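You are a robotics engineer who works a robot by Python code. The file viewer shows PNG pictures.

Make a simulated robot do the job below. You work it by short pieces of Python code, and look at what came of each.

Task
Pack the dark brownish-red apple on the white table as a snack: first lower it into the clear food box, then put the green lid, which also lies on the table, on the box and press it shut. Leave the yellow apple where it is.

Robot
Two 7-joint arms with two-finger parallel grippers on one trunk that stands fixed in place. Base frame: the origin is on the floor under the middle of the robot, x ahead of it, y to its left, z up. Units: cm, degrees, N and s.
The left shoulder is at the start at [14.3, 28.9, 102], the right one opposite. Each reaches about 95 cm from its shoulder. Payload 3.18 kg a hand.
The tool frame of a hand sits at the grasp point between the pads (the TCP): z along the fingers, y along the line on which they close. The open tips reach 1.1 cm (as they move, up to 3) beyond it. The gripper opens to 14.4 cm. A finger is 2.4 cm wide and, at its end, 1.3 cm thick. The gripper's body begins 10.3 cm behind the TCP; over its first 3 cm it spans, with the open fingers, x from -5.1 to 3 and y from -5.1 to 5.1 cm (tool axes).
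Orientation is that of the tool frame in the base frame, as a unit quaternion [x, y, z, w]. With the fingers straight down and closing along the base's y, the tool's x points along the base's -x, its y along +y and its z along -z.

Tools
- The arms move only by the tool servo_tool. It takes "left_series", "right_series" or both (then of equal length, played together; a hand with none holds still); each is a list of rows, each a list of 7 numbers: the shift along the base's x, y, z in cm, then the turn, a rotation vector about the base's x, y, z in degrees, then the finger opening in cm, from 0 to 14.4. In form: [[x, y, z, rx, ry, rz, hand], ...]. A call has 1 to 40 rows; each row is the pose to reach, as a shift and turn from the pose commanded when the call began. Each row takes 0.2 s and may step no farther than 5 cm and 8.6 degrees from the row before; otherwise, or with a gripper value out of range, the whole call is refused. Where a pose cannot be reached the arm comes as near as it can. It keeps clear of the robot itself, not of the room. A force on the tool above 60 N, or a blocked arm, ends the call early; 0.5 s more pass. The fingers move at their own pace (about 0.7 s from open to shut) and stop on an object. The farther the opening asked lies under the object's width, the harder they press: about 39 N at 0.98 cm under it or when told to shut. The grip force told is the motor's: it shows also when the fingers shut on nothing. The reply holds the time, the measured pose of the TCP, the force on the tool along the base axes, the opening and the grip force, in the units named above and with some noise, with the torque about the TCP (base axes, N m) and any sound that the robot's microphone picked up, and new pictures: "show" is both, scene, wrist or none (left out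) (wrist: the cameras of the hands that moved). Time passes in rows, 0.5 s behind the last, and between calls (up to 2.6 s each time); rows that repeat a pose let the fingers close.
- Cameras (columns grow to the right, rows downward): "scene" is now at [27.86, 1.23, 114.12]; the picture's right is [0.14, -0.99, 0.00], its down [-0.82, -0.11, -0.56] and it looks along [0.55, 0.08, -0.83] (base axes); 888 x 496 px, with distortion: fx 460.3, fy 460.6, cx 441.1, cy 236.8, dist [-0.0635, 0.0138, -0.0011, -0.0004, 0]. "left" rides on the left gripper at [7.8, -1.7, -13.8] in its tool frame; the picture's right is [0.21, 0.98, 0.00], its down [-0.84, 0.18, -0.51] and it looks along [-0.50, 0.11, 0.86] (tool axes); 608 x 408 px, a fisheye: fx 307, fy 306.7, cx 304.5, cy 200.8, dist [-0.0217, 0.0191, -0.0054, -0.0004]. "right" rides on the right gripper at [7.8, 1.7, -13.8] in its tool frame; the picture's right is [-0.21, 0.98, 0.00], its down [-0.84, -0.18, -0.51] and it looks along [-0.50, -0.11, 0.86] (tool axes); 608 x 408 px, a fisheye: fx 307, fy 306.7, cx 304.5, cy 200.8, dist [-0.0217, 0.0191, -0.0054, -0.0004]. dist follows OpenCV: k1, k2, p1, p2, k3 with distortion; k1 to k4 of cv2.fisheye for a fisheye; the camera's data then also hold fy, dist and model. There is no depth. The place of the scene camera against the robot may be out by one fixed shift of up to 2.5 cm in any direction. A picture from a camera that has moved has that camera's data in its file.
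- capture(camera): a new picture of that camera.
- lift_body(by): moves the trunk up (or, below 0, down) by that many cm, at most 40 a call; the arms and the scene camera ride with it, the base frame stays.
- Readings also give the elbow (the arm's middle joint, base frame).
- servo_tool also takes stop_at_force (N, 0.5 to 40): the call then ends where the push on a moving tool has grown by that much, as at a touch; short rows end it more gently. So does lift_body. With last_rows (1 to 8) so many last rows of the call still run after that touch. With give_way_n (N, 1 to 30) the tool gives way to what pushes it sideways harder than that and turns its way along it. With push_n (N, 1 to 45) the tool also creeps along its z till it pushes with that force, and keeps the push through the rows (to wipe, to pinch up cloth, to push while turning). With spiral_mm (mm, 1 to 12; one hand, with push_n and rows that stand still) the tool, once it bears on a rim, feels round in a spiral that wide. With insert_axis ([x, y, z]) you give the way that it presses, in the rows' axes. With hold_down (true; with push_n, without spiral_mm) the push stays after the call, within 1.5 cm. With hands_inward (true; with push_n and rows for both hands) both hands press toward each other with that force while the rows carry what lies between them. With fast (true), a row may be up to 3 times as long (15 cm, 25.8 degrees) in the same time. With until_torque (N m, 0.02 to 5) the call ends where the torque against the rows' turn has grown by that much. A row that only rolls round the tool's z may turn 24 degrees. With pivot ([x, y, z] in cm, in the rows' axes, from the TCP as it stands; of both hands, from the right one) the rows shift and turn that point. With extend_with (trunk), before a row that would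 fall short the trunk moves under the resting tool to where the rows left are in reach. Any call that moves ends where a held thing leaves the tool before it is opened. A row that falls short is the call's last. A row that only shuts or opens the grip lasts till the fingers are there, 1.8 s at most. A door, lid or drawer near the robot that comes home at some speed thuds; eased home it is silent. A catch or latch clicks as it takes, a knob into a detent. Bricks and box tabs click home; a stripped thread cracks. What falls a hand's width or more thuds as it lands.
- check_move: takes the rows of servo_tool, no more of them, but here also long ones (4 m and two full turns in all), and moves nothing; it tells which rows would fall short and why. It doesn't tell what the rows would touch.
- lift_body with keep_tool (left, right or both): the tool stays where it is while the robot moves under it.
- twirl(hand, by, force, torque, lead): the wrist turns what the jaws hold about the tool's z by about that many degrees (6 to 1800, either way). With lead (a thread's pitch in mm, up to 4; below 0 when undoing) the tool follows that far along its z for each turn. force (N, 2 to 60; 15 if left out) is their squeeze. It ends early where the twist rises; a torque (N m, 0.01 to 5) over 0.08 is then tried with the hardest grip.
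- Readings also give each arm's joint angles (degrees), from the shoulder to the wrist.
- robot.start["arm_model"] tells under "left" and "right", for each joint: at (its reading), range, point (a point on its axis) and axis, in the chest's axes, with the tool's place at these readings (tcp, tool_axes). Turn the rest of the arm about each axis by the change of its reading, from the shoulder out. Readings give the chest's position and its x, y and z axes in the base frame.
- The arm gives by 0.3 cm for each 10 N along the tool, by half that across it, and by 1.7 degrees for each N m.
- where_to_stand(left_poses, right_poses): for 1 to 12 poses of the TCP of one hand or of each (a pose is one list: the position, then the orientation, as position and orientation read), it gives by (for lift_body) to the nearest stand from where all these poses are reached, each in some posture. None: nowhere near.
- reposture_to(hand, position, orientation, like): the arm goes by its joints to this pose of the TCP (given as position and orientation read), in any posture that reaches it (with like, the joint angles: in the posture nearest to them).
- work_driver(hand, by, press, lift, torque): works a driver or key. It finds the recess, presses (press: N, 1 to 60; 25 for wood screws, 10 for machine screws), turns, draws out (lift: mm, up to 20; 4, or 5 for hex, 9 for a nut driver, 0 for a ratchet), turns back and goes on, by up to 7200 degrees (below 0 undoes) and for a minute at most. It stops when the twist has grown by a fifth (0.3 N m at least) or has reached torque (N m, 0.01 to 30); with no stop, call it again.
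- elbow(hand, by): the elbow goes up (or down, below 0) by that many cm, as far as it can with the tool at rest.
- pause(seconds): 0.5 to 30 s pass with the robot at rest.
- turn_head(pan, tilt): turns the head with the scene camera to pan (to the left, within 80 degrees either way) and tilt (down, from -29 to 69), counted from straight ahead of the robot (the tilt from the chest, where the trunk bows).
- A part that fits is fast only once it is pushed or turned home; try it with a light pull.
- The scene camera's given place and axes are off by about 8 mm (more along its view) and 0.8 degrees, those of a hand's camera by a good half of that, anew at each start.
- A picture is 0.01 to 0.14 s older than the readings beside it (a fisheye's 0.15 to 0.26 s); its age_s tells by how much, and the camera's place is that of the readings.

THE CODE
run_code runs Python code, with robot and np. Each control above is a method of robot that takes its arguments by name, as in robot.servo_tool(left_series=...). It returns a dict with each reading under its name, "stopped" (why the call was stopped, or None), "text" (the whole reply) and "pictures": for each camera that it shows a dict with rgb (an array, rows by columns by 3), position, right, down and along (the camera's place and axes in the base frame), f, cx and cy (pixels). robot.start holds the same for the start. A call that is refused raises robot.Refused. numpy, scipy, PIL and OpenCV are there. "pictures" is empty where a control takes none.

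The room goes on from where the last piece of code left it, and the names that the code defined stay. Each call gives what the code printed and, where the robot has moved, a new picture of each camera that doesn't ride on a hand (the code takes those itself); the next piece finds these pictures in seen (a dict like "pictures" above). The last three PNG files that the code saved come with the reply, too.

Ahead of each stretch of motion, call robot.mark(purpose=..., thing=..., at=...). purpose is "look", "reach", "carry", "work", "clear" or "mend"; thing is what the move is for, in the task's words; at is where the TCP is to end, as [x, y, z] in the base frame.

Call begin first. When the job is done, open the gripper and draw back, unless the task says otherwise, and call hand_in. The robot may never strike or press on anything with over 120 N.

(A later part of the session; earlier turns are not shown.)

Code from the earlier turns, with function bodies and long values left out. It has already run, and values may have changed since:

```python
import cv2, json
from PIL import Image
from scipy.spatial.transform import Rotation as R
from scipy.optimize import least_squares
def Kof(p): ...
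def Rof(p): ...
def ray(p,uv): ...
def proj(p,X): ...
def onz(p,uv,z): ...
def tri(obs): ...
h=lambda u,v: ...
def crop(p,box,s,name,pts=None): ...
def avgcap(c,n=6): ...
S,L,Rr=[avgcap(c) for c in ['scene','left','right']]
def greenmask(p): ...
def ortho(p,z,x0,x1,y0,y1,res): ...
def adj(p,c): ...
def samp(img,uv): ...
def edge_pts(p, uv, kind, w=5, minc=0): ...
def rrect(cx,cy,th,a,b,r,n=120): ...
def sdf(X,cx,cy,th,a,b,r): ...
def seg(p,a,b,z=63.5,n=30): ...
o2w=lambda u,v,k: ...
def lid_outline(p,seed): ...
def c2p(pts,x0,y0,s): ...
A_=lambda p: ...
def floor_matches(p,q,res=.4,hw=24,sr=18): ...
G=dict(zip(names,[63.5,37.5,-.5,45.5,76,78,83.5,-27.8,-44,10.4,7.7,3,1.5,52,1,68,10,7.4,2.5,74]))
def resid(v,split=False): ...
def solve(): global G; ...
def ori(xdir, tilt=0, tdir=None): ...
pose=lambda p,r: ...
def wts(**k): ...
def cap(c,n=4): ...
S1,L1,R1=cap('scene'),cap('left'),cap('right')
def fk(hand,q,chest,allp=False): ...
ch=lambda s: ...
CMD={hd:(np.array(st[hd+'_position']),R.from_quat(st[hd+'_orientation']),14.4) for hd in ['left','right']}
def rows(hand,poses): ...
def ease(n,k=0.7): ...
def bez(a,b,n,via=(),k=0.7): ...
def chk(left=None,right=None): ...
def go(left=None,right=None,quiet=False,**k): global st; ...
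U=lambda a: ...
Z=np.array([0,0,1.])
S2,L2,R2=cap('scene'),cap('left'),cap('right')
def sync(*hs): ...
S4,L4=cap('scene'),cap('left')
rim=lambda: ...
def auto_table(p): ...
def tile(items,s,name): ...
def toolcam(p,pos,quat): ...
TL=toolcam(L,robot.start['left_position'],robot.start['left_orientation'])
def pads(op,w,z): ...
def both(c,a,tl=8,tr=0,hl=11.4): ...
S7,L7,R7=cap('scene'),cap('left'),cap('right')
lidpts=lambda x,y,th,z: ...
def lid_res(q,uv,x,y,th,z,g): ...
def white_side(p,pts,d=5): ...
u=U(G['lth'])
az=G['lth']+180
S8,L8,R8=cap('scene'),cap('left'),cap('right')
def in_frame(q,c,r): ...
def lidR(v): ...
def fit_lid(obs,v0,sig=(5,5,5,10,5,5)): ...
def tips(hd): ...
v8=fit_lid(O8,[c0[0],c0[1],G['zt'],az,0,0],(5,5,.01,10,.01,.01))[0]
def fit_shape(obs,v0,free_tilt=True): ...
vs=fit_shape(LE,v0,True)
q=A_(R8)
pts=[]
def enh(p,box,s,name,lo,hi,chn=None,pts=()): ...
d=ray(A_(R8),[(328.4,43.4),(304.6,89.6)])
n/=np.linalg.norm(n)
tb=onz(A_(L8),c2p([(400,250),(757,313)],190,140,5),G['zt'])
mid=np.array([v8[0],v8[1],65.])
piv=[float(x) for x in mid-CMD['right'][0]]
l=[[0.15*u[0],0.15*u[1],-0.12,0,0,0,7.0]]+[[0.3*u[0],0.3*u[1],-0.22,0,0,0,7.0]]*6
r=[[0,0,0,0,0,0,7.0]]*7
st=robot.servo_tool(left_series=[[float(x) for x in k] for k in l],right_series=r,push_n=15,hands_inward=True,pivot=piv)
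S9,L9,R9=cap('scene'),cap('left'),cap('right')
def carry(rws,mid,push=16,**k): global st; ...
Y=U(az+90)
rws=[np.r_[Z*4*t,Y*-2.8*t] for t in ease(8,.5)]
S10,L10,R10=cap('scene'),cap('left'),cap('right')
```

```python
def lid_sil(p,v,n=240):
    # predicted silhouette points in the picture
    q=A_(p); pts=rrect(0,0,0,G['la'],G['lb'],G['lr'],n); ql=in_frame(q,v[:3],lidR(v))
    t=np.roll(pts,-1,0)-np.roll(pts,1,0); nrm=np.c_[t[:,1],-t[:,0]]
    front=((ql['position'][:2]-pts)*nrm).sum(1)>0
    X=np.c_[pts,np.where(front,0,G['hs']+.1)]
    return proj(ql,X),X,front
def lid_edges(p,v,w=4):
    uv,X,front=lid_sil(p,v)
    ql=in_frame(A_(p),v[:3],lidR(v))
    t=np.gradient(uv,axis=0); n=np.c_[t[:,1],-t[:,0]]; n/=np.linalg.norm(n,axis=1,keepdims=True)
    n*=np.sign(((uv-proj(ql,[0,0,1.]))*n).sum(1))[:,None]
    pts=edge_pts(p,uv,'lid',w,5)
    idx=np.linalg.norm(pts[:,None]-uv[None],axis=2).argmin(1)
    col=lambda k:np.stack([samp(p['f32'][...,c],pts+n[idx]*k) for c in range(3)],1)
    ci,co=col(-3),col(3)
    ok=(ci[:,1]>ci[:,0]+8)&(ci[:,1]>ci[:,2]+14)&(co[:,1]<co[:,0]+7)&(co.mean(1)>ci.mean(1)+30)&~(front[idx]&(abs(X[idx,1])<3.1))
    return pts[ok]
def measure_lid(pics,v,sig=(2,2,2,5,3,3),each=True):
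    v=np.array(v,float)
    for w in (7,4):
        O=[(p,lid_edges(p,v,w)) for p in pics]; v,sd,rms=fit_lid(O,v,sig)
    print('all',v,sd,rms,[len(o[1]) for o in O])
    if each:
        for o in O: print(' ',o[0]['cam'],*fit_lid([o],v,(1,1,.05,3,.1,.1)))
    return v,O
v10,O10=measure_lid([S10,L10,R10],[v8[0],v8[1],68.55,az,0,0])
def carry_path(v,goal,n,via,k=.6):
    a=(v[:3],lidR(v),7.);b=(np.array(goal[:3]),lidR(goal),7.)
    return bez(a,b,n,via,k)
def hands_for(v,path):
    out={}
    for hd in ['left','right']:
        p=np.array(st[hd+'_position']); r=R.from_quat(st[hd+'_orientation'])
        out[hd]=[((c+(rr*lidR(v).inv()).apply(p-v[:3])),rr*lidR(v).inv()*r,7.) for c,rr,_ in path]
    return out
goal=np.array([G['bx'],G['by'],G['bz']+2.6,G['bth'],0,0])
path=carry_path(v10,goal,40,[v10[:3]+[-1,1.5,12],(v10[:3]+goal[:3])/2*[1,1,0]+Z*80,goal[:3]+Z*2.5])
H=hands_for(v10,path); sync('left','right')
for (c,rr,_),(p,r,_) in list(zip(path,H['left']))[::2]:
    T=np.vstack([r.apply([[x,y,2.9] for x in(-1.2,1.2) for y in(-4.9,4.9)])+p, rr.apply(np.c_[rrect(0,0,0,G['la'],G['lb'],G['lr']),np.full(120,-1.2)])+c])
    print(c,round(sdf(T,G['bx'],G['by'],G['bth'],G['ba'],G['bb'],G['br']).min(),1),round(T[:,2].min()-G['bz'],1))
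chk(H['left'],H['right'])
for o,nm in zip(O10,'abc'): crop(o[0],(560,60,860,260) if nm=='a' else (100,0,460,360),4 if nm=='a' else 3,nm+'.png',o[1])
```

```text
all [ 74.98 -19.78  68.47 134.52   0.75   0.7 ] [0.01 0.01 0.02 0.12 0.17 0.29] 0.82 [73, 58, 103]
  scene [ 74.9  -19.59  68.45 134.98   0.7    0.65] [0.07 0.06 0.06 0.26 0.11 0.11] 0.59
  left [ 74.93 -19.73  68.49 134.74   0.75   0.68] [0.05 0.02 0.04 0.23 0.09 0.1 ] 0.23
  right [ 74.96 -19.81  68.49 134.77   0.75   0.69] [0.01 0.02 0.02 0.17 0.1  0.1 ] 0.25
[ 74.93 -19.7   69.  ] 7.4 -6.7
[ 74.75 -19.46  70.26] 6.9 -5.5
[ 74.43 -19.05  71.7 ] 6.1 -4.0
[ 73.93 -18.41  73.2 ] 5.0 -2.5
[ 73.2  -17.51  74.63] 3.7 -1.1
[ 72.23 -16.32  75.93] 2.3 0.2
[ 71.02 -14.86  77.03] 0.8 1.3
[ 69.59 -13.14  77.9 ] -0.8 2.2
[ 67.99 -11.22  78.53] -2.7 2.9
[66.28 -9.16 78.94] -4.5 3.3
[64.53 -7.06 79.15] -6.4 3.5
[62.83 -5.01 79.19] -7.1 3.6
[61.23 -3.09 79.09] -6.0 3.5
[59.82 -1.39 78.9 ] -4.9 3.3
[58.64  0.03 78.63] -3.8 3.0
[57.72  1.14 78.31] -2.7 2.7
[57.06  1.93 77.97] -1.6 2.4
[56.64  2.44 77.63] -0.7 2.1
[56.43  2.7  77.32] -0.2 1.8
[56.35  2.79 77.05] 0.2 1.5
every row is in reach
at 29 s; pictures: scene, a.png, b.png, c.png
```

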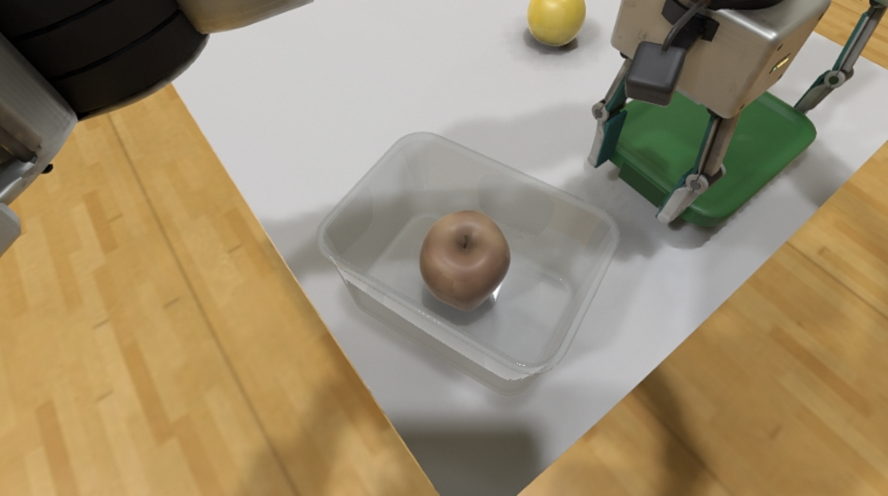

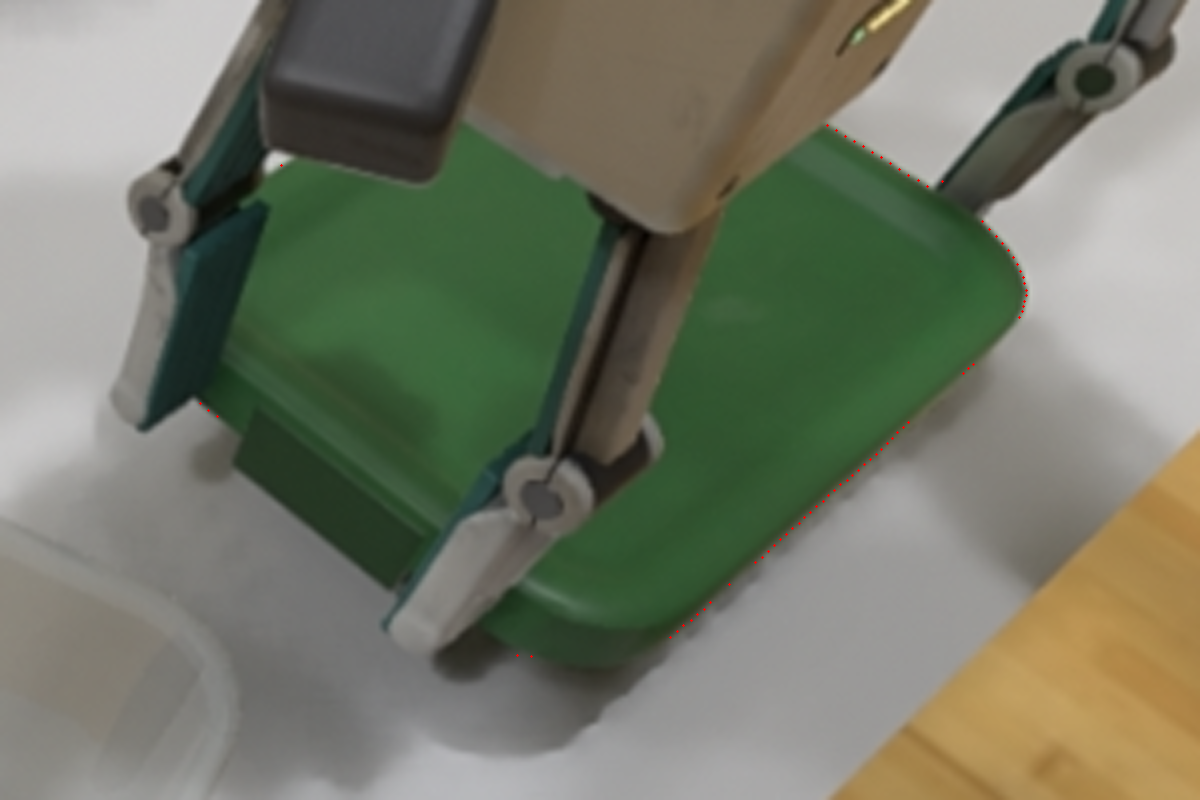

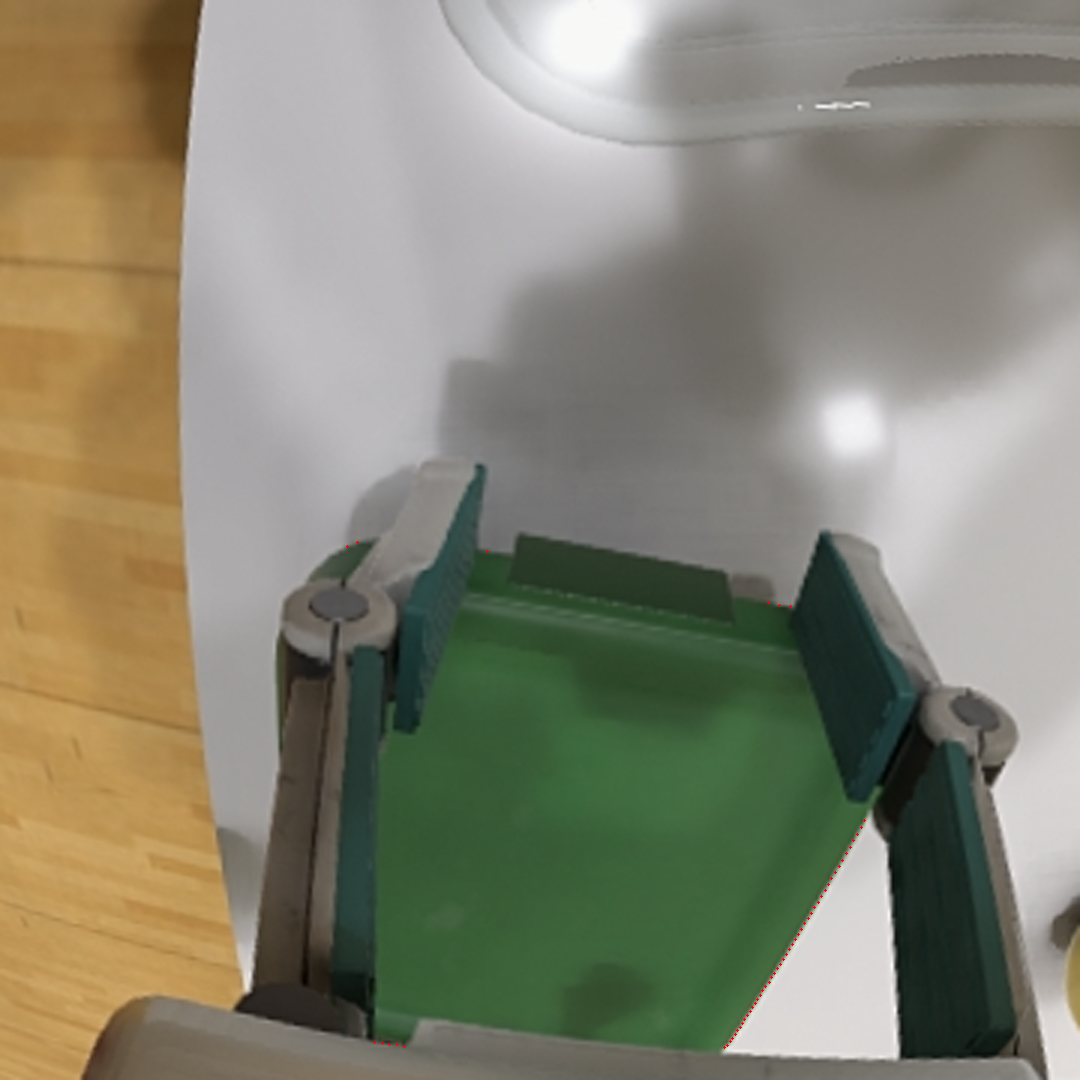

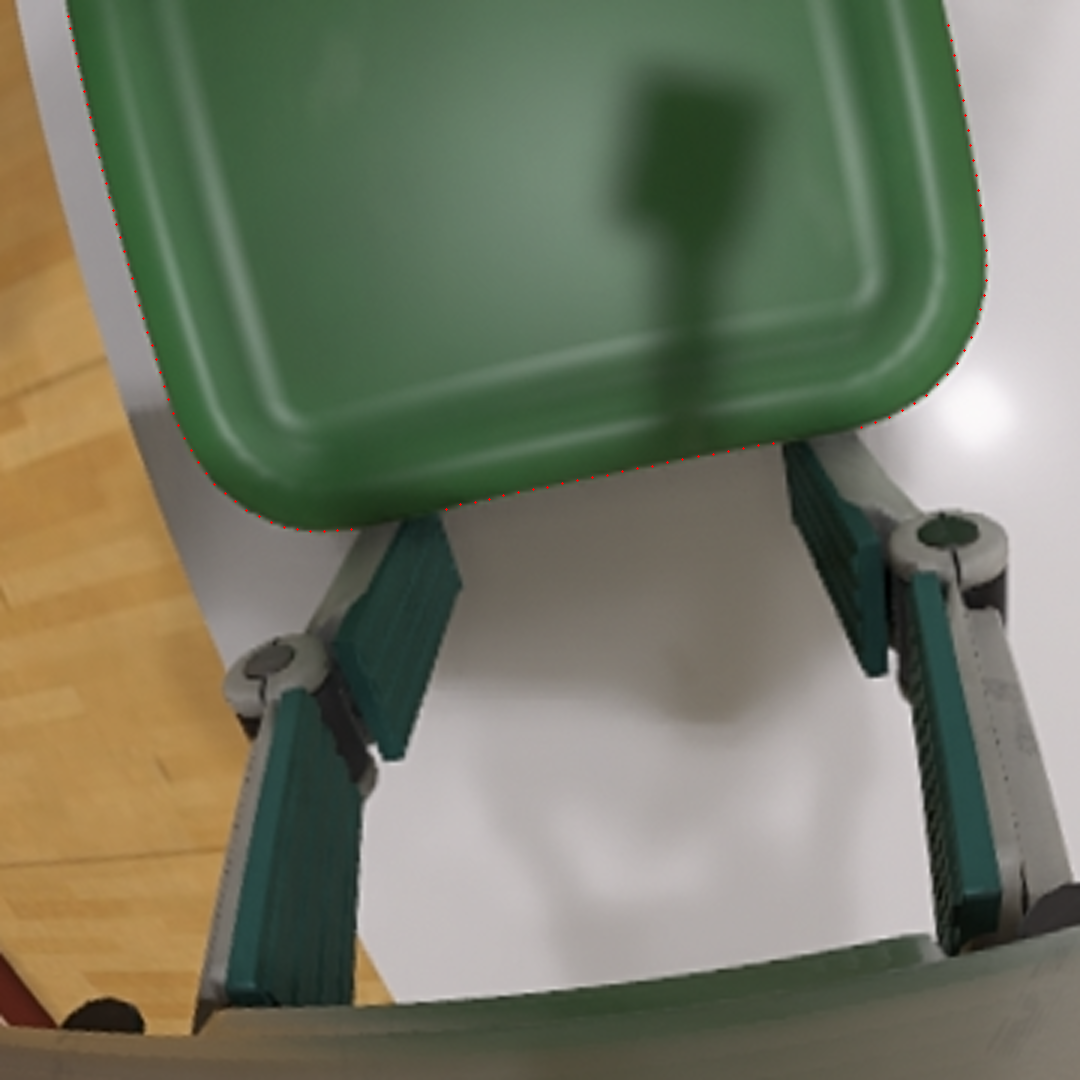

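```python
v=v10.copy(); v[3]=134.7; v[4]=.6; v[5]=.3
path=carry_path(v,goal,40,[v[:3]+[0,0.5,13.5],(v[:3]*.6+goal[:3]*.4)*[1,1,0]+Z*79.5,goal[:3]+Z*2.5])
H=hands_for(v,path)
res=robot.check_move(left_series=rows('left',H['left']),right_series=rows('right',H['right']))['text']; print(res)
def path_rows(v,path): return [np.r_[c-v[:3],np.degrees((rr*lidR(v).inv()).as_rotvec())] for c,rr,_ in path]
if 'every row' in res:
    carry(path_rows(v,path),v[:3],push=17)
    S11,L11,R11=cap('scene'),cap('left'),cap('right')
    crop(L11,(0,0,608,408),2,'a.png',proj(A_(L11),rim()));crop(R11,(0,0,608,408),2,'b.png',proj(A_(R11),rim()));crop(S11,(250,50,700,430),3,'c.png',proj(A_(S11),rim()))
```

```text
every row is in reach
clock: 37.6
left_position: [59.21, 6.99, 80.1]
left_orientation: [0.837, 0.543, -0.048, 0.051]
left_wrist_force: [1.8, 15.4, 0.9]
left_ft_torque: [-2.27, 0.24, -0.26]
left_opening: 6.95
left_finger_force: 0.0
left_joint angles: [135.2, 22.9, -63.1, 108.8, 148.9, -136.9, 24.4]
left_elbow: [54.49, 40.56, 90.99]
right_position: [52.63, -0.93, 79.44]
right_orientation: [0.843, 0.531, 0.067, -0.056]
right_wrist_force: [-0.6, -15.0, -0.7]
right_ft_torque: [2.29, -0.19, -0.59]
right_opening: 7.0
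right_finger_force: 0.0
right_joint angles: [137.4, 16.0, -66.4, 118.6, -131.2, 128.3, -7.7]
right_elbow: [55.79, -36.14, 91.53]
left joints allow a turn about the tool's z of: [220.0, -180.0]
right joints allow a turn about the tool's z of: [200.0, -170.0]
trunk travel left (down, up): [-0.8, 36.2]
chest position: [18.88, -0.01, 92.86]
chest axes: [[0.6572, 0.0, -0.7537], [0.0, 1.0, 0.0], [0.7537, 0.0, 0.6572]]
head pan, tilt: [7.8, 56.2]
at 38 s; pictures: scene, a.png, b.png, c.png
```

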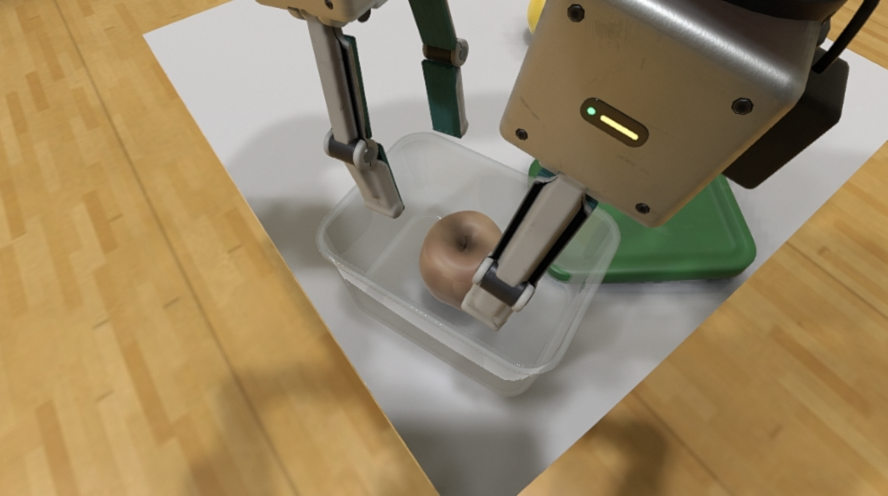

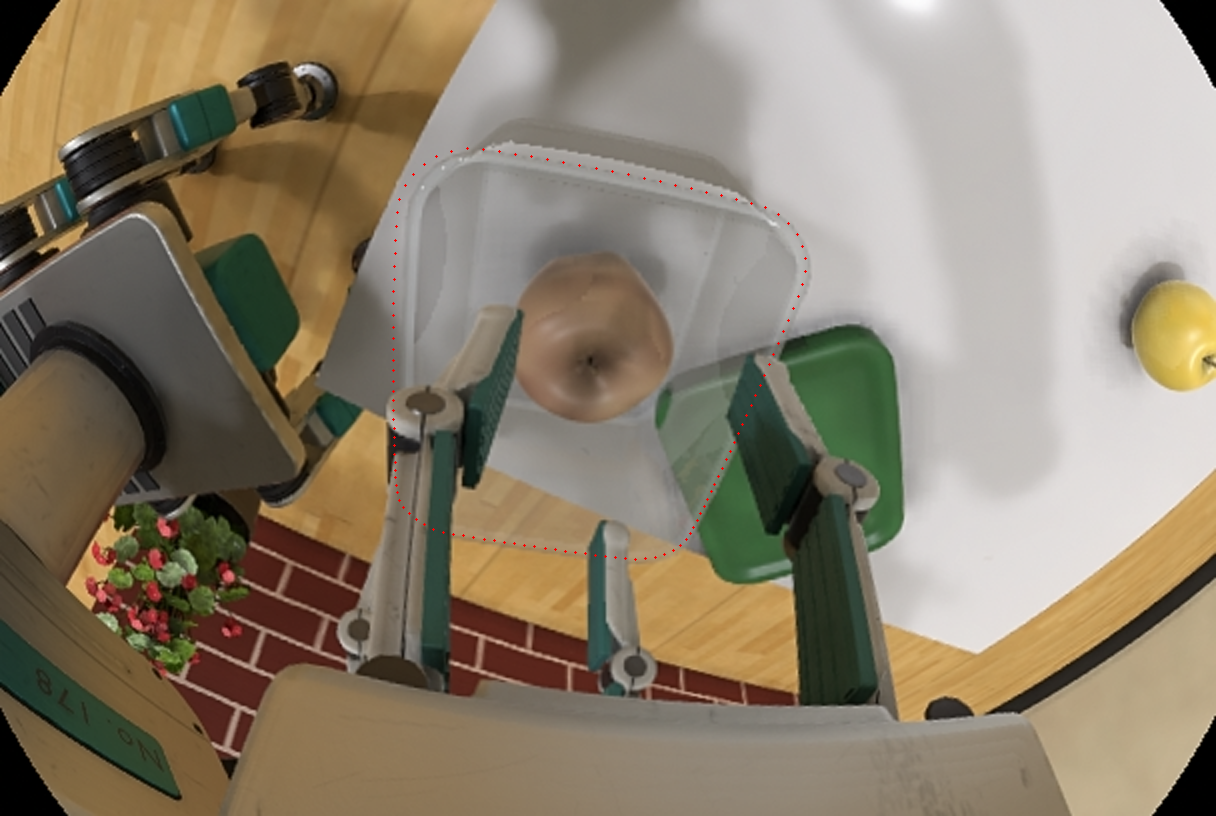

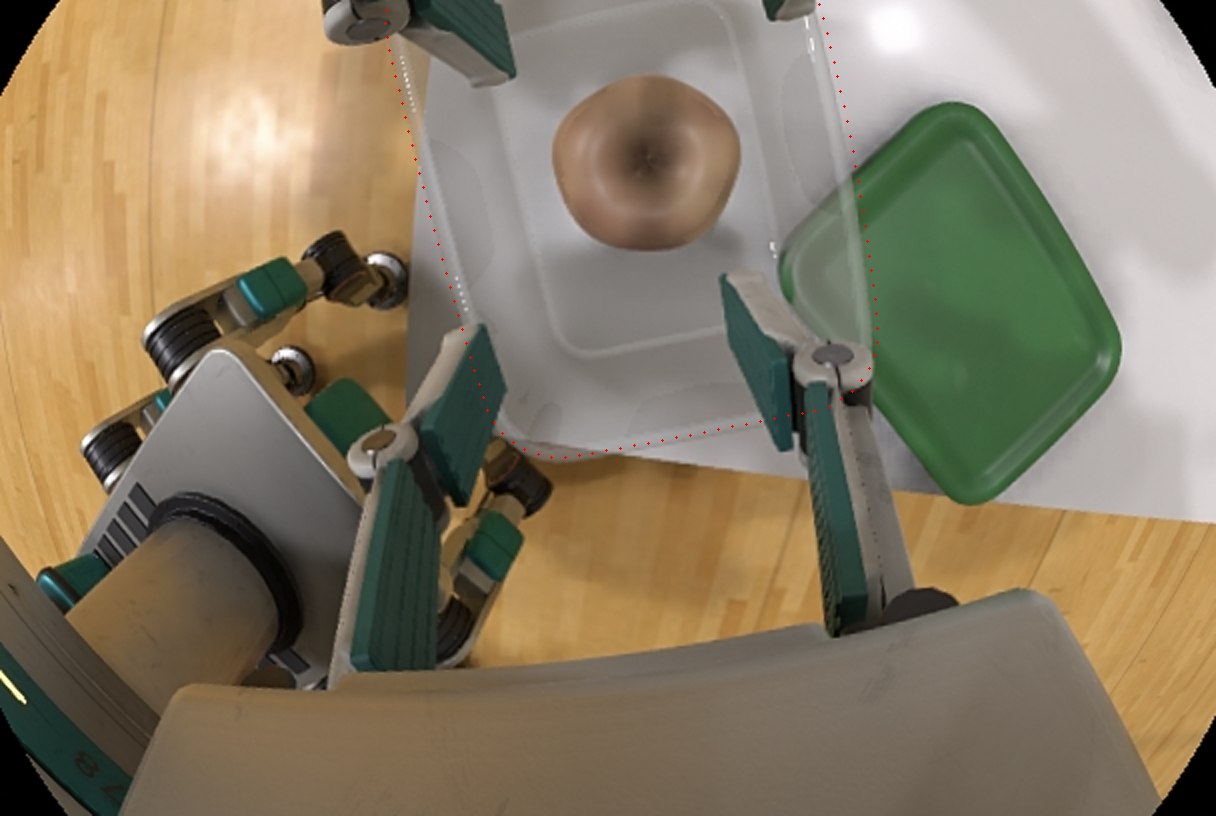

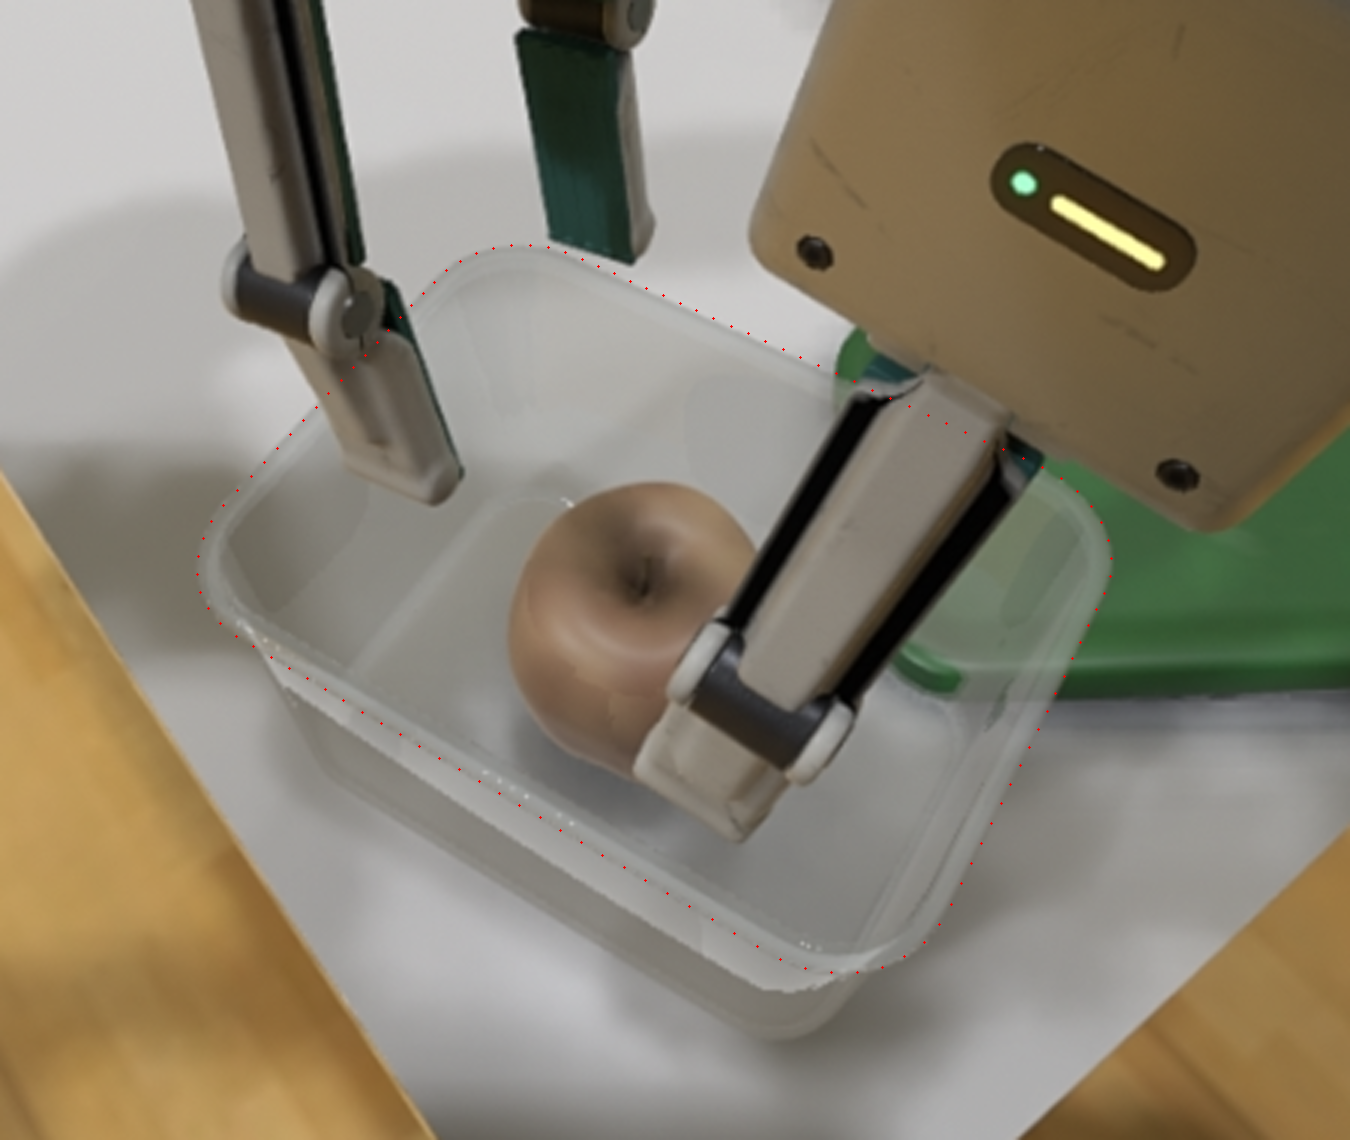

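```python
X=onz(A_(R11),c2p([(955,102),(1000,135),(1115,320),(1118,375),(1000,493),(965,504),(935,485),(782,275),(800,222),(920,112)],0,0,2),65.8)
print(X); rc=cv2.minAreaRect(X[:,:2].astype(np.float32)); print(rc)
ang=rc[2] if rc[1][0]>rc[1][1] else rc[2]+90
v11,O11=measure_lid([S11,L11,R11],[rc[0][0],rc[0][1],64.6,ang,0,0])
for o in O11: print(o[0]['cam'],fit_lid([o],v11,(2,2,1,5,5,5)))
print(toolcam(R11,st['right_position'],st['right_orientation'])['position'],toolcam(L11,st['left_position'],st['left_orientation'])['position'])
print(sdf(rrect(v11[0],v11[1],v11[3],G['la'],G['lb'],G['lr']),G['bx'],G['by'],G['bth'],G['ba'],G['bb'],G['br']).min())
for o,nm,bx in zip(O11,'abc',[(500,130,780,310),(310,140,480,310),(370,30,580,270)]): crop(o[0],bx,5,nm+'.png',o[1])
```

```text
[[ 71.68  -2.94  65.8 ]
 [ 73.15  -5.65  65.8 ]
 [ 75.67 -19.07  65.8 ]
 [ 74.66 -22.58  65.8 ]
 [ 63.82 -24.22  65.8 ]
 [ 61.46 -23.25  65.8 ]
 [ 60.29 -20.64  65.8 ]
 [ 58.88  -5.16  65.8 ]
 [ 61.07  -3.53  65.8 ]
 [ 69.58  -2.39  65.8 ]]
((66.97909545898438, -13.192673683166504), (15.443516731262207, 20.865222930908203), 8.579501152038574)
all [ 67.02 -13.08  64.63  98.19   2.58   1.08] [0.02 0.03 0.05 0.2  0.25 0.21] 1.35 [92, 151, 171]
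  scene [ 67.02 -12.97  64.68  98.55   2.57   1.04] [0.04 0.04 0.06 0.26 0.1  0.11] 0.58
  left [ 67.25 -13.21  64.78  98.2    2.6    0.83] [0.02 0.05 0.04 0.19 0.1  0.25] 0.58
  right [ 66.87 -13.09  64.6   98.26   2.6    1.  ] [0.02 0.02 0.03 0.16 0.1  0.14] 0.26
scene (array([ 67.04, -12.98,  64.82,  99.25,   1.59,  -0.6 ]), array([0.07, 0.05, 0.09, 0.41, 0.49, 0.65]), 0.45)
left (array([ 67.23, -13.18,  64.8 ,  98.16,   2.73,   0.01]), array([0.02, 0.06, 0.07, 0.22, 0.28, 0.29]), 0.42)
right (array([ 66.88, -13.11,  64.52,  98.17,   2.95,   0.21]), array([0.02, 0.03, 0.05, 0.24, 0.4 , 0.34]), 0.13)
[  7.64   1.59 -13.89] [  7.75  -1.48 -13.9 ]
-1.4410396377112584
at 38 s; pictures: a.png, b.png, c.png
```

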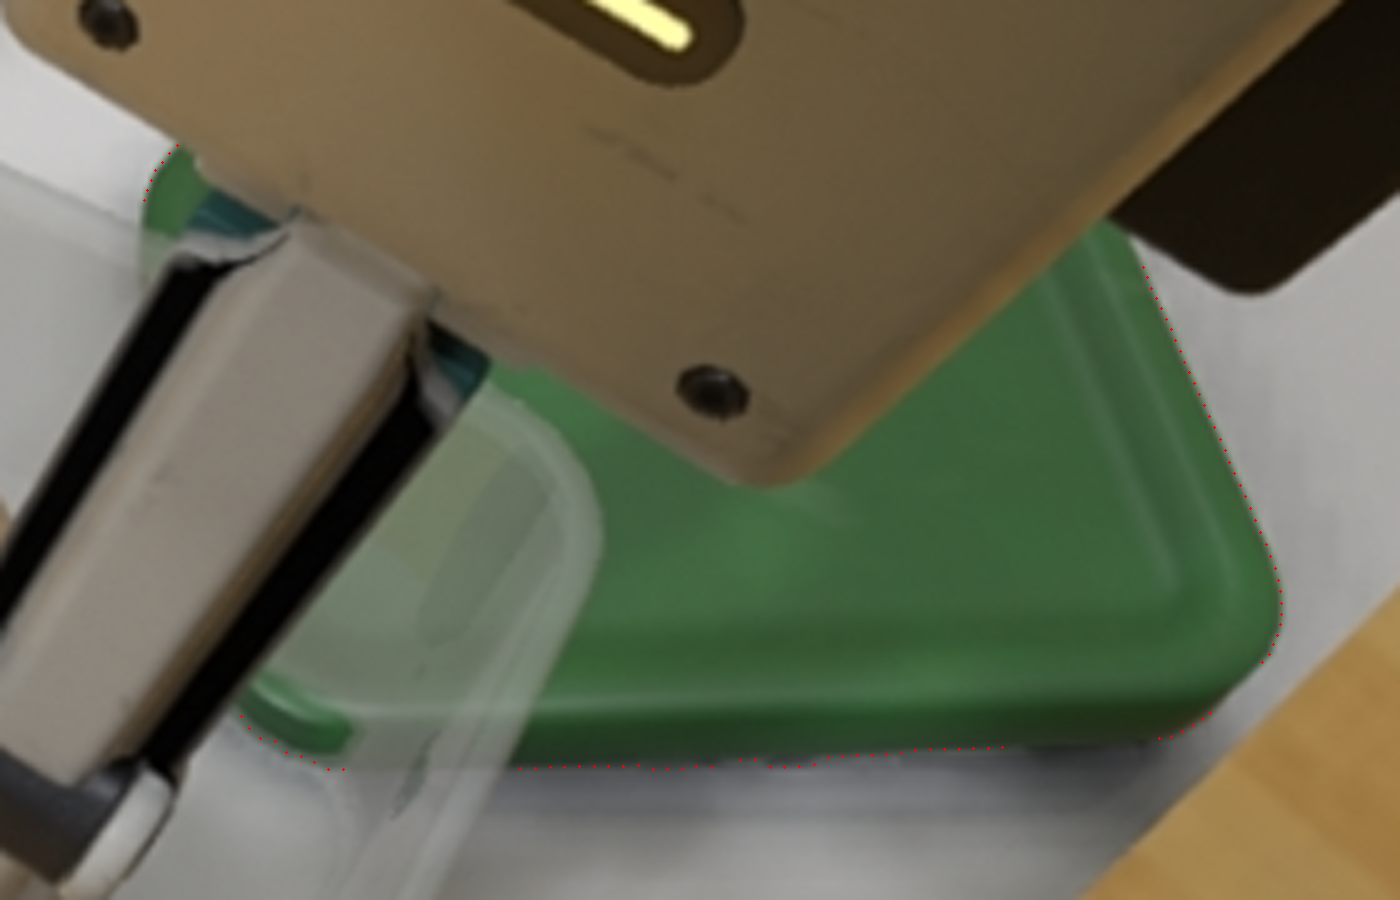

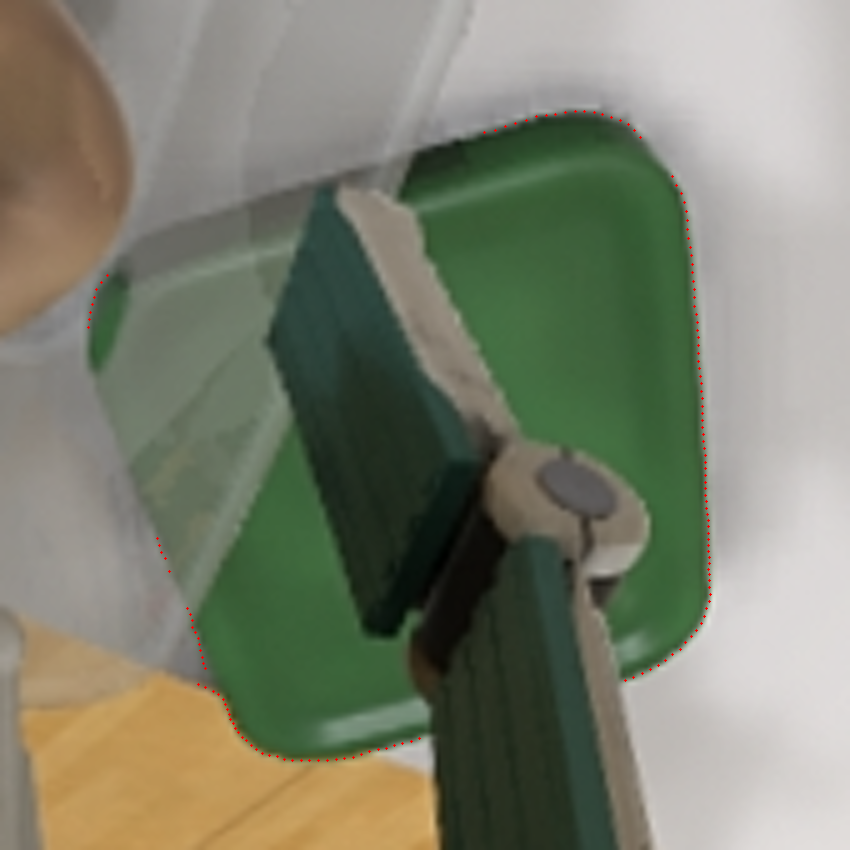

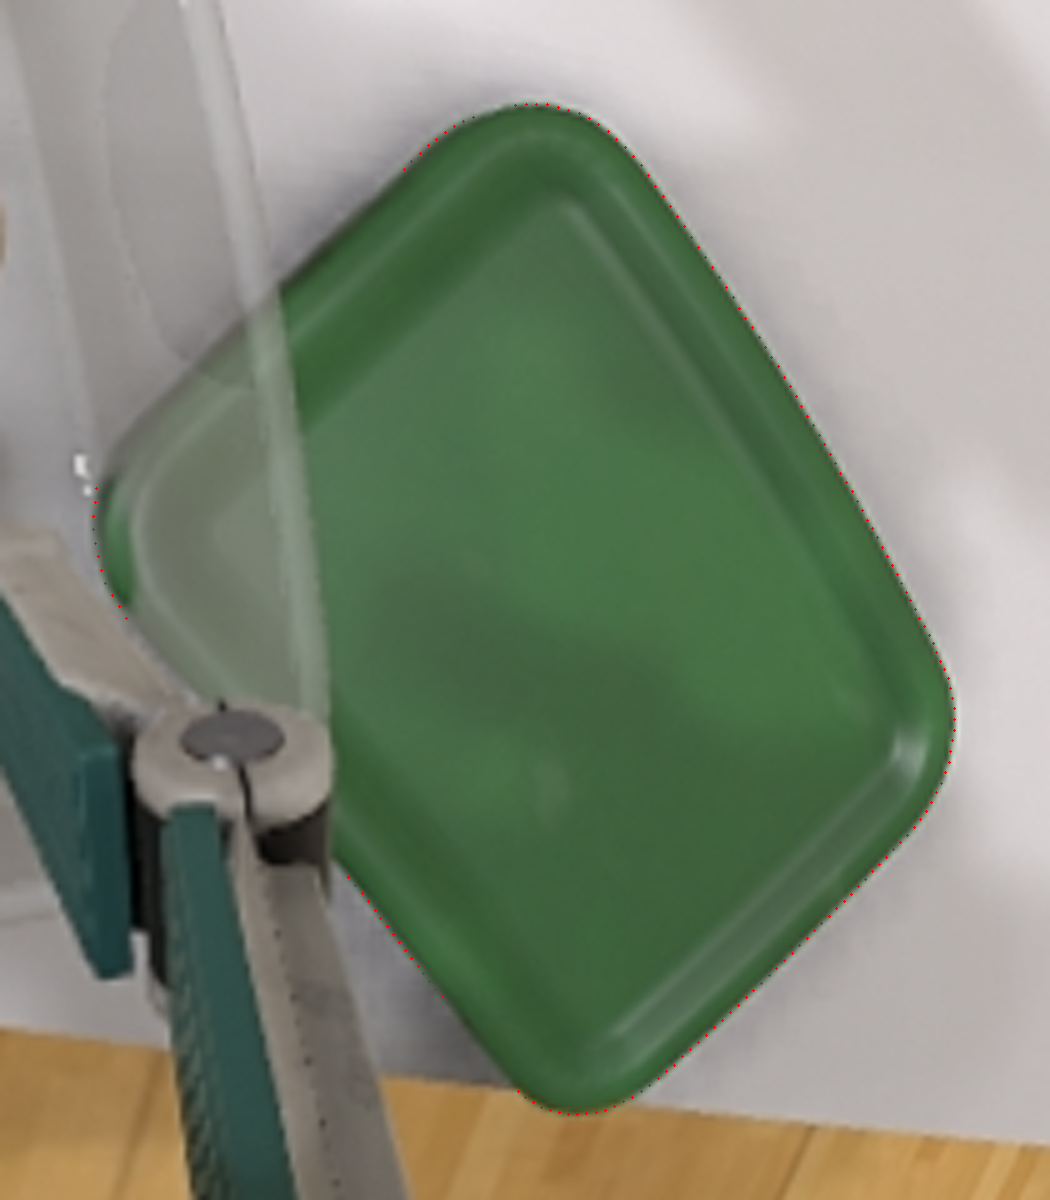

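```python
st11=st
CMD['left']=(np.array(st['left_position']),H['left'][-1][1],7.); CMD['right']=(np.array(st['right_position']),H['right'][-1][1],7.)
c=np.array([67.0,-13.1,0]); a=98.2
Lw=(c+U(a)*12.0-U(a+90)*5.0+Z*78.0,ori(a,5),4.0); Rw=(c-U(a)*12.3+Z*72.5,ori(a,-4),7.2)
l0,r0=CMD['left'][0],CMD['right'][0]
lp=bez(CMD['left'],Lw,13,via=[l0+U(66)*4+Z*.5,Lw[0]+U(a)*1+Z*2.5]); rp=bez(CMD['right'],Rw,13,via=[r0-U(70)*9+Z*.5,Rw[0]+[-3,2,8]])
for p,r,g in lp+rp:
    T=r.apply([[x,y,2.9] for x in(-1.2,1.2) for y in(-g/2-1.4,g/2+1.4)])+p
    print(p,round(sdf(T,G['bx'],G['by'],G['bth'],G['ba'],G['bb'],G['br']).min(),1),round(T[:,2].min()-G['bz'],1))
res=robot.check_move(left_series=rows('left',lp),right_series=rows('right',rp))['text']; print(res)
if 'every row' in res:
    robot.mark(purpose='mend',thing='green lid',at=[float(x) for x in Rw[0]-Z*5.3])
    go(lp,rp); st12=st
    S12,L12,R12=cap('scene'),cap('left'),cap('right')
    crop(L12,(0,0,608,408),2,'a.png',proj(A_(L12),rim()));crop(R12,(0,0,608,408),2,'b.png',proj(A_(R12),rim()))
    print(Lw[0],Rw[0])
```

```text
[59.41  7.32 80.15] -3.3 2.8
[59.83  7.66 80.22] -3.7 2.9
[60.55  7.77 80.29] -4.5 3.0
[61.6   7.5  80.33] -5.2 3.0
[62.95  6.77 80.33] -5.5 3.0
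[64.49  5.65 80.25] -4.7 2.9
[66.06  4.28 80.08] -3.1 2.7
[67.5   2.87 79.81] -1.1 2.5
[68.68  1.6  79.45] 0.7 2.1
[69.51  0.61 79.04] 2.0 1.7
[69.99 -0.03 78.62] 2.8 1.3
[70.19 -0.37 78.25] 3.3 0.9
[70.24 -0.51 78.  ] 3.4 0.7
[52.38 -1.83 79.49] -4.0 2.1
[52.24 -3.35 79.57] -3.6 2.2
[52.53 -5.45 79.65] -2.3 2.3
[53.43 -8.03 79.69] 0.2 2.3
[ 55.02 -10.95  79.62] 3.0 2.3
[ 57.18 -14.01  79.37] 5.2 2.0
[ 59.69 -16.98  78.87] 7.3 1.5
[ 62.23 -19.64  78.09] 9.9 0.8
[ 64.53 -21.81  77.03] 12.5 -0.3
[ 66.36 -23.41  75.78] 14.6 -1.5
[ 67.64 -24.45  74.47] 16.1 -2.8
[ 68.39 -25.02  73.31] 17.0 -4.0
[ 68.75 -25.27  72.5 ] 17.5 -4.8
every row is in reach
clock: 40.7
left_position: [70.12, -0.97, 77.71]
left_orientation: [0.651, 0.757, -0.034, 0.039]
left_wrist_force: [0.5, 0.7, 0.0]
left_ft_torque: [0.0, 0.01, -0.02]
left_opening: 4.05
left_finger_force: 0.0
left_joint angles: [138.3, 7.9, -70.8, 79.8, 133.5, -129.1, 36.6]
left_elbow: [56.65, 30.86, 92.31]
right_position: [68.62, -25.16, 72.41]
right_orientation: [0.651, 0.757, 0.03, -0.038]
right_wrist_force: [0.5, -0.7, -0.3]
right_ft_torque: [0.01, 0.0, -0.01]
right_opening: 7.0
right_finger_force: 0.0
right_joint angles: [139.3, 46.1, -81.1, 101.2, -123.1, 117.0, -81.9]
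right_elbow: [47.43, -52.89, 92.16]
left joints allow a turn about the tool's z of: [230.0, -160.0]
right joints allow a turn about the tool's z of: [280.0, -90.0]
trunk travel left (down, up): [-0.8, 36.2]
chest position: [18.86, -0.01, 92.9]
chest axes: [[0.6583, 0.0, -0.7527], [0.0, 1.0, 0.0], [0.7527, 0.0, 0.6583]]
head pan, tilt: [7.8, 56.2]
[70.24 -0.51 78.  ] [ 68.75 -25.27  72.5 ]
at 41 s; pictures: scene, a.png, b.png
```

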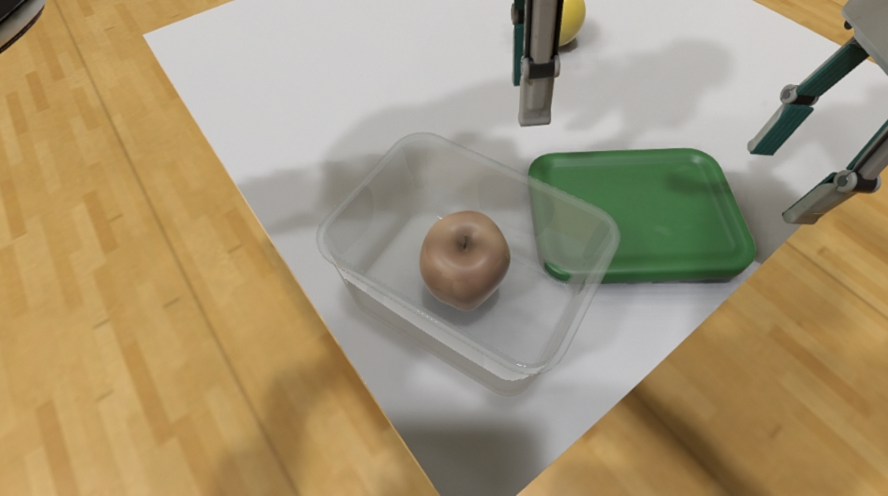

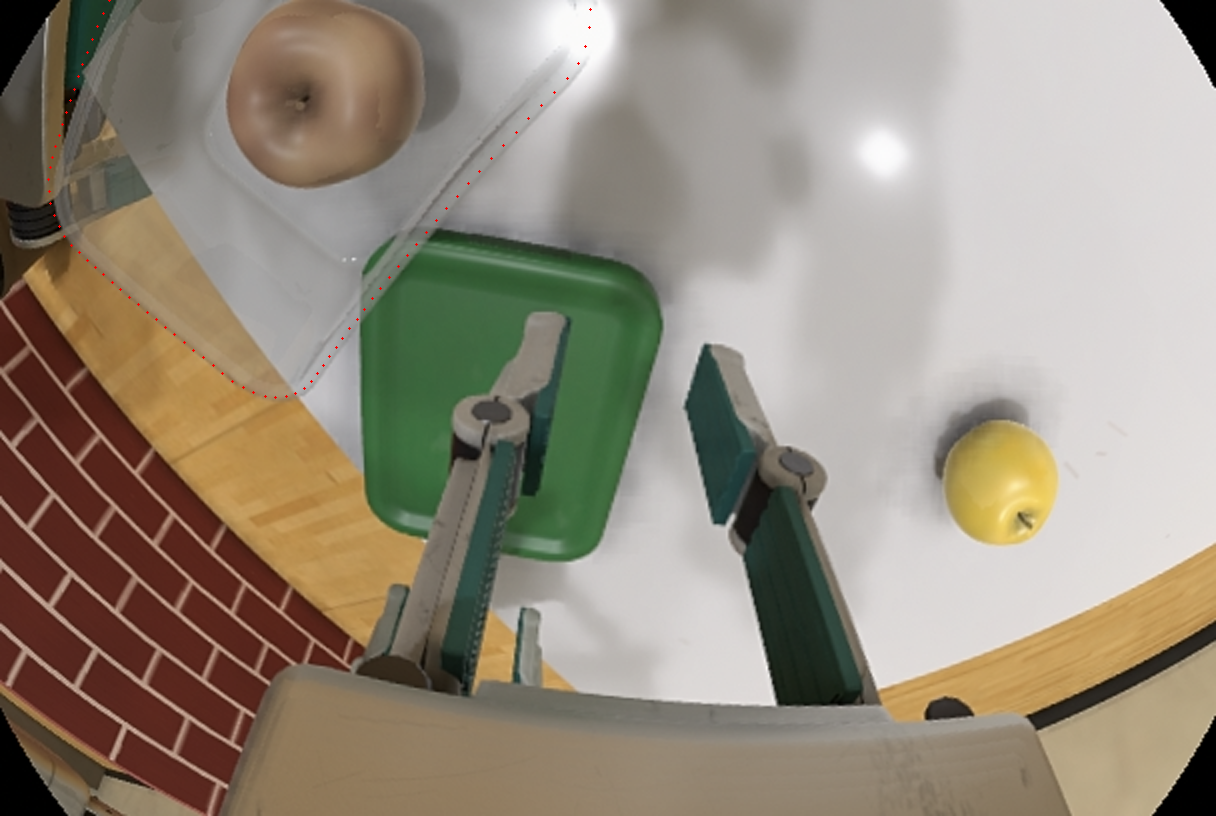

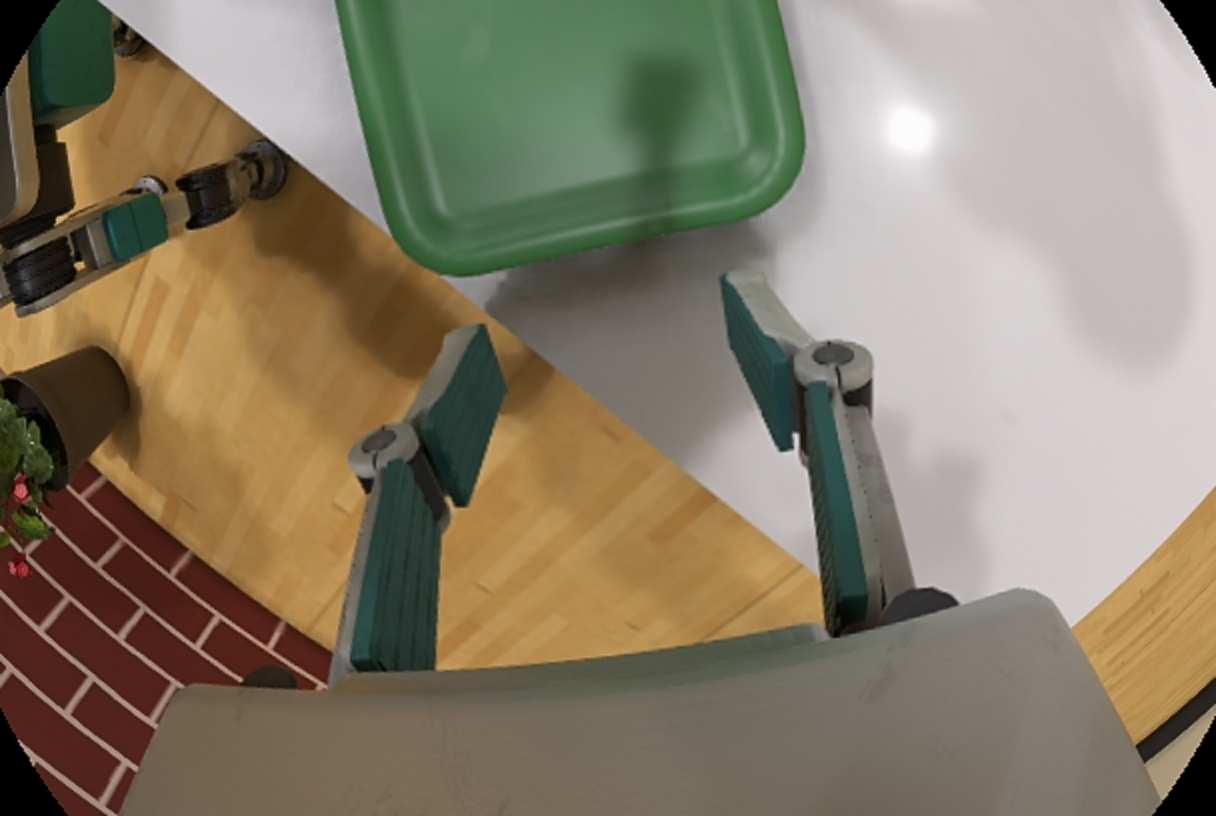

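```python
v12,O12=measure_lid([S12,L12,R12],v11)
print(toolcam(R12,st['right_position'],st['right_orientation'])['position'],toolcam(L12,st['left_position'],st['left_orientation'])['position'])
s=least_squares(lambda v:(proj(A_(TL),pads(v[1],G['pw'],v[0]))-c2p([(572,319),(560,378),(704,344),(684,404)],0,0,2)).ravel(),[2,4]); print(s.x,s.fun)
sync('left','right')
c=np.array([v12[0],v12[1],0]); a=v12[3]
Lw=(c+U(a)*11.9-U(a+90)*5.0+Z*67.35,ori(a,5),4.0); Rw=(c-U(a)*11.7+Z*67.15,ori(a,-4),7.0)
lp=bez(CMD['left'],Lw,9,via=[Lw[0]+U(a)*.8+Z*3]); rp=bez(CMD['right'],Rw,9,via=[Rw[0]-U(a)*.8+Z*1])
p,r,g=Lw; T=r.apply([[x,y,-7] for x in(-1.6,1.6) for y in(-5,5)])+p
print('link clearance',sdf(T,G['bx'],G['by'],G['bth'],G['ba'],G['bb'],G['br']).min())
go(lp,rp); st13=st
S13,L13,R13=cap('scene'),cap('left'),cap('right')
crop(L13,(0,0,608,408),2,'a.png');crop(R13,(0,0,608,408),2,'b.png')
print(Lw[0],Rw[0])
for hd in ['left','right']: print(R.from_euler('z',-a,degrees=True).apply(tips(hd)-c-Z*G['zt']))
```

```text
all [ 67.26 -13.11  64.48  97.96   3.25   0.28] [0.01 0.02 0.02 0.11 0.12 0.17] 1.02 [143, 186, 81]
  scene [ 67.12 -13.    64.58  98.06   3.12   0.22] [0.05 0.04 0.06 0.23 0.17 0.12] 0.68
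  left [ 67.37 -13.02  64.58  98.5    3.13   0.25] [0.01 0.03 0.03 0.13 0.14 0.1 ] 0.29
  right [ 67.15 -13.17  64.63  98.65   3.26   0.29] [0.02 0.02 0.03 0.22 0.1  0.1 ] 0.36
[  7.83   1.72 -14.  ] [  7.82  -1.41 -13.82]
[2.77 4.15] [-0.08 -2.03 -0.78  2.24 -0.32 -1.44 -0.4   0.78]
link clearance 1.7414318171403402
clock: 43.0
left_position: [70.46, -0.47, 67.53]
left_orientation: [0.655, 0.754, -0.031, 0.036]
left_wrist_force: [-0.1, 0.8, -0.5]
left_ft_torque: [-0.02, -0.05, 0.0]
left_opening: 4.05
left_finger_force: 0.0
left_joint angles: [126.4, 8.4, -70.6, 82.2, 119.4, -124.3, 31.4]
left_elbow: [55.92, 31.09, 84.63]
right_position: [69.03, -24.57, 67.3]
right_orientation: [0.655, 0.755, 0.023, -0.026]
right_wrist_force: [0.9, 0.2, 0.5]
right_ft_torque: [0.0, 0.02, -0.01]
right_opening: 7.0
right_finger_force: 0.1
right_joint angles: [134.6, 45.0, -82.5, 101.5, -126.2, 112.3, -78.3]
right_elbow: [47.93, -52.59, 89.55]
left joints allow a turn about the tool's z of: [220.0, -180.0]
right joints allow a turn about the tool's z of: [270.0, -100.0]
trunk travel left (down, up): [-0.8, 36.2]
chest position: [18.89, -0.01, 92.87]
chest axes: [[0.6575, 0.0, -0.7535], [0.0, 1.0, 0.0], [0.7535, 0.0, 0.6575]]
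head pan, tilt: [7.8, 56.2]
[70.57 -0.63 67.35] [ 68.88 -24.69  67.15]
[[13.02 -2.89  0.78]
 [10.63 -2.9   1.01]
 [13.03 -6.94  0.78]
 [10.64 -6.95  1.01]]
[[-10.24   3.34   0.74]
 [-12.63   3.33   0.58]
 [-10.22  -3.66   0.75]
 [-12.61  -3.67   0.58]]
at 43 s; pictures: scene, a.png, b.png
```

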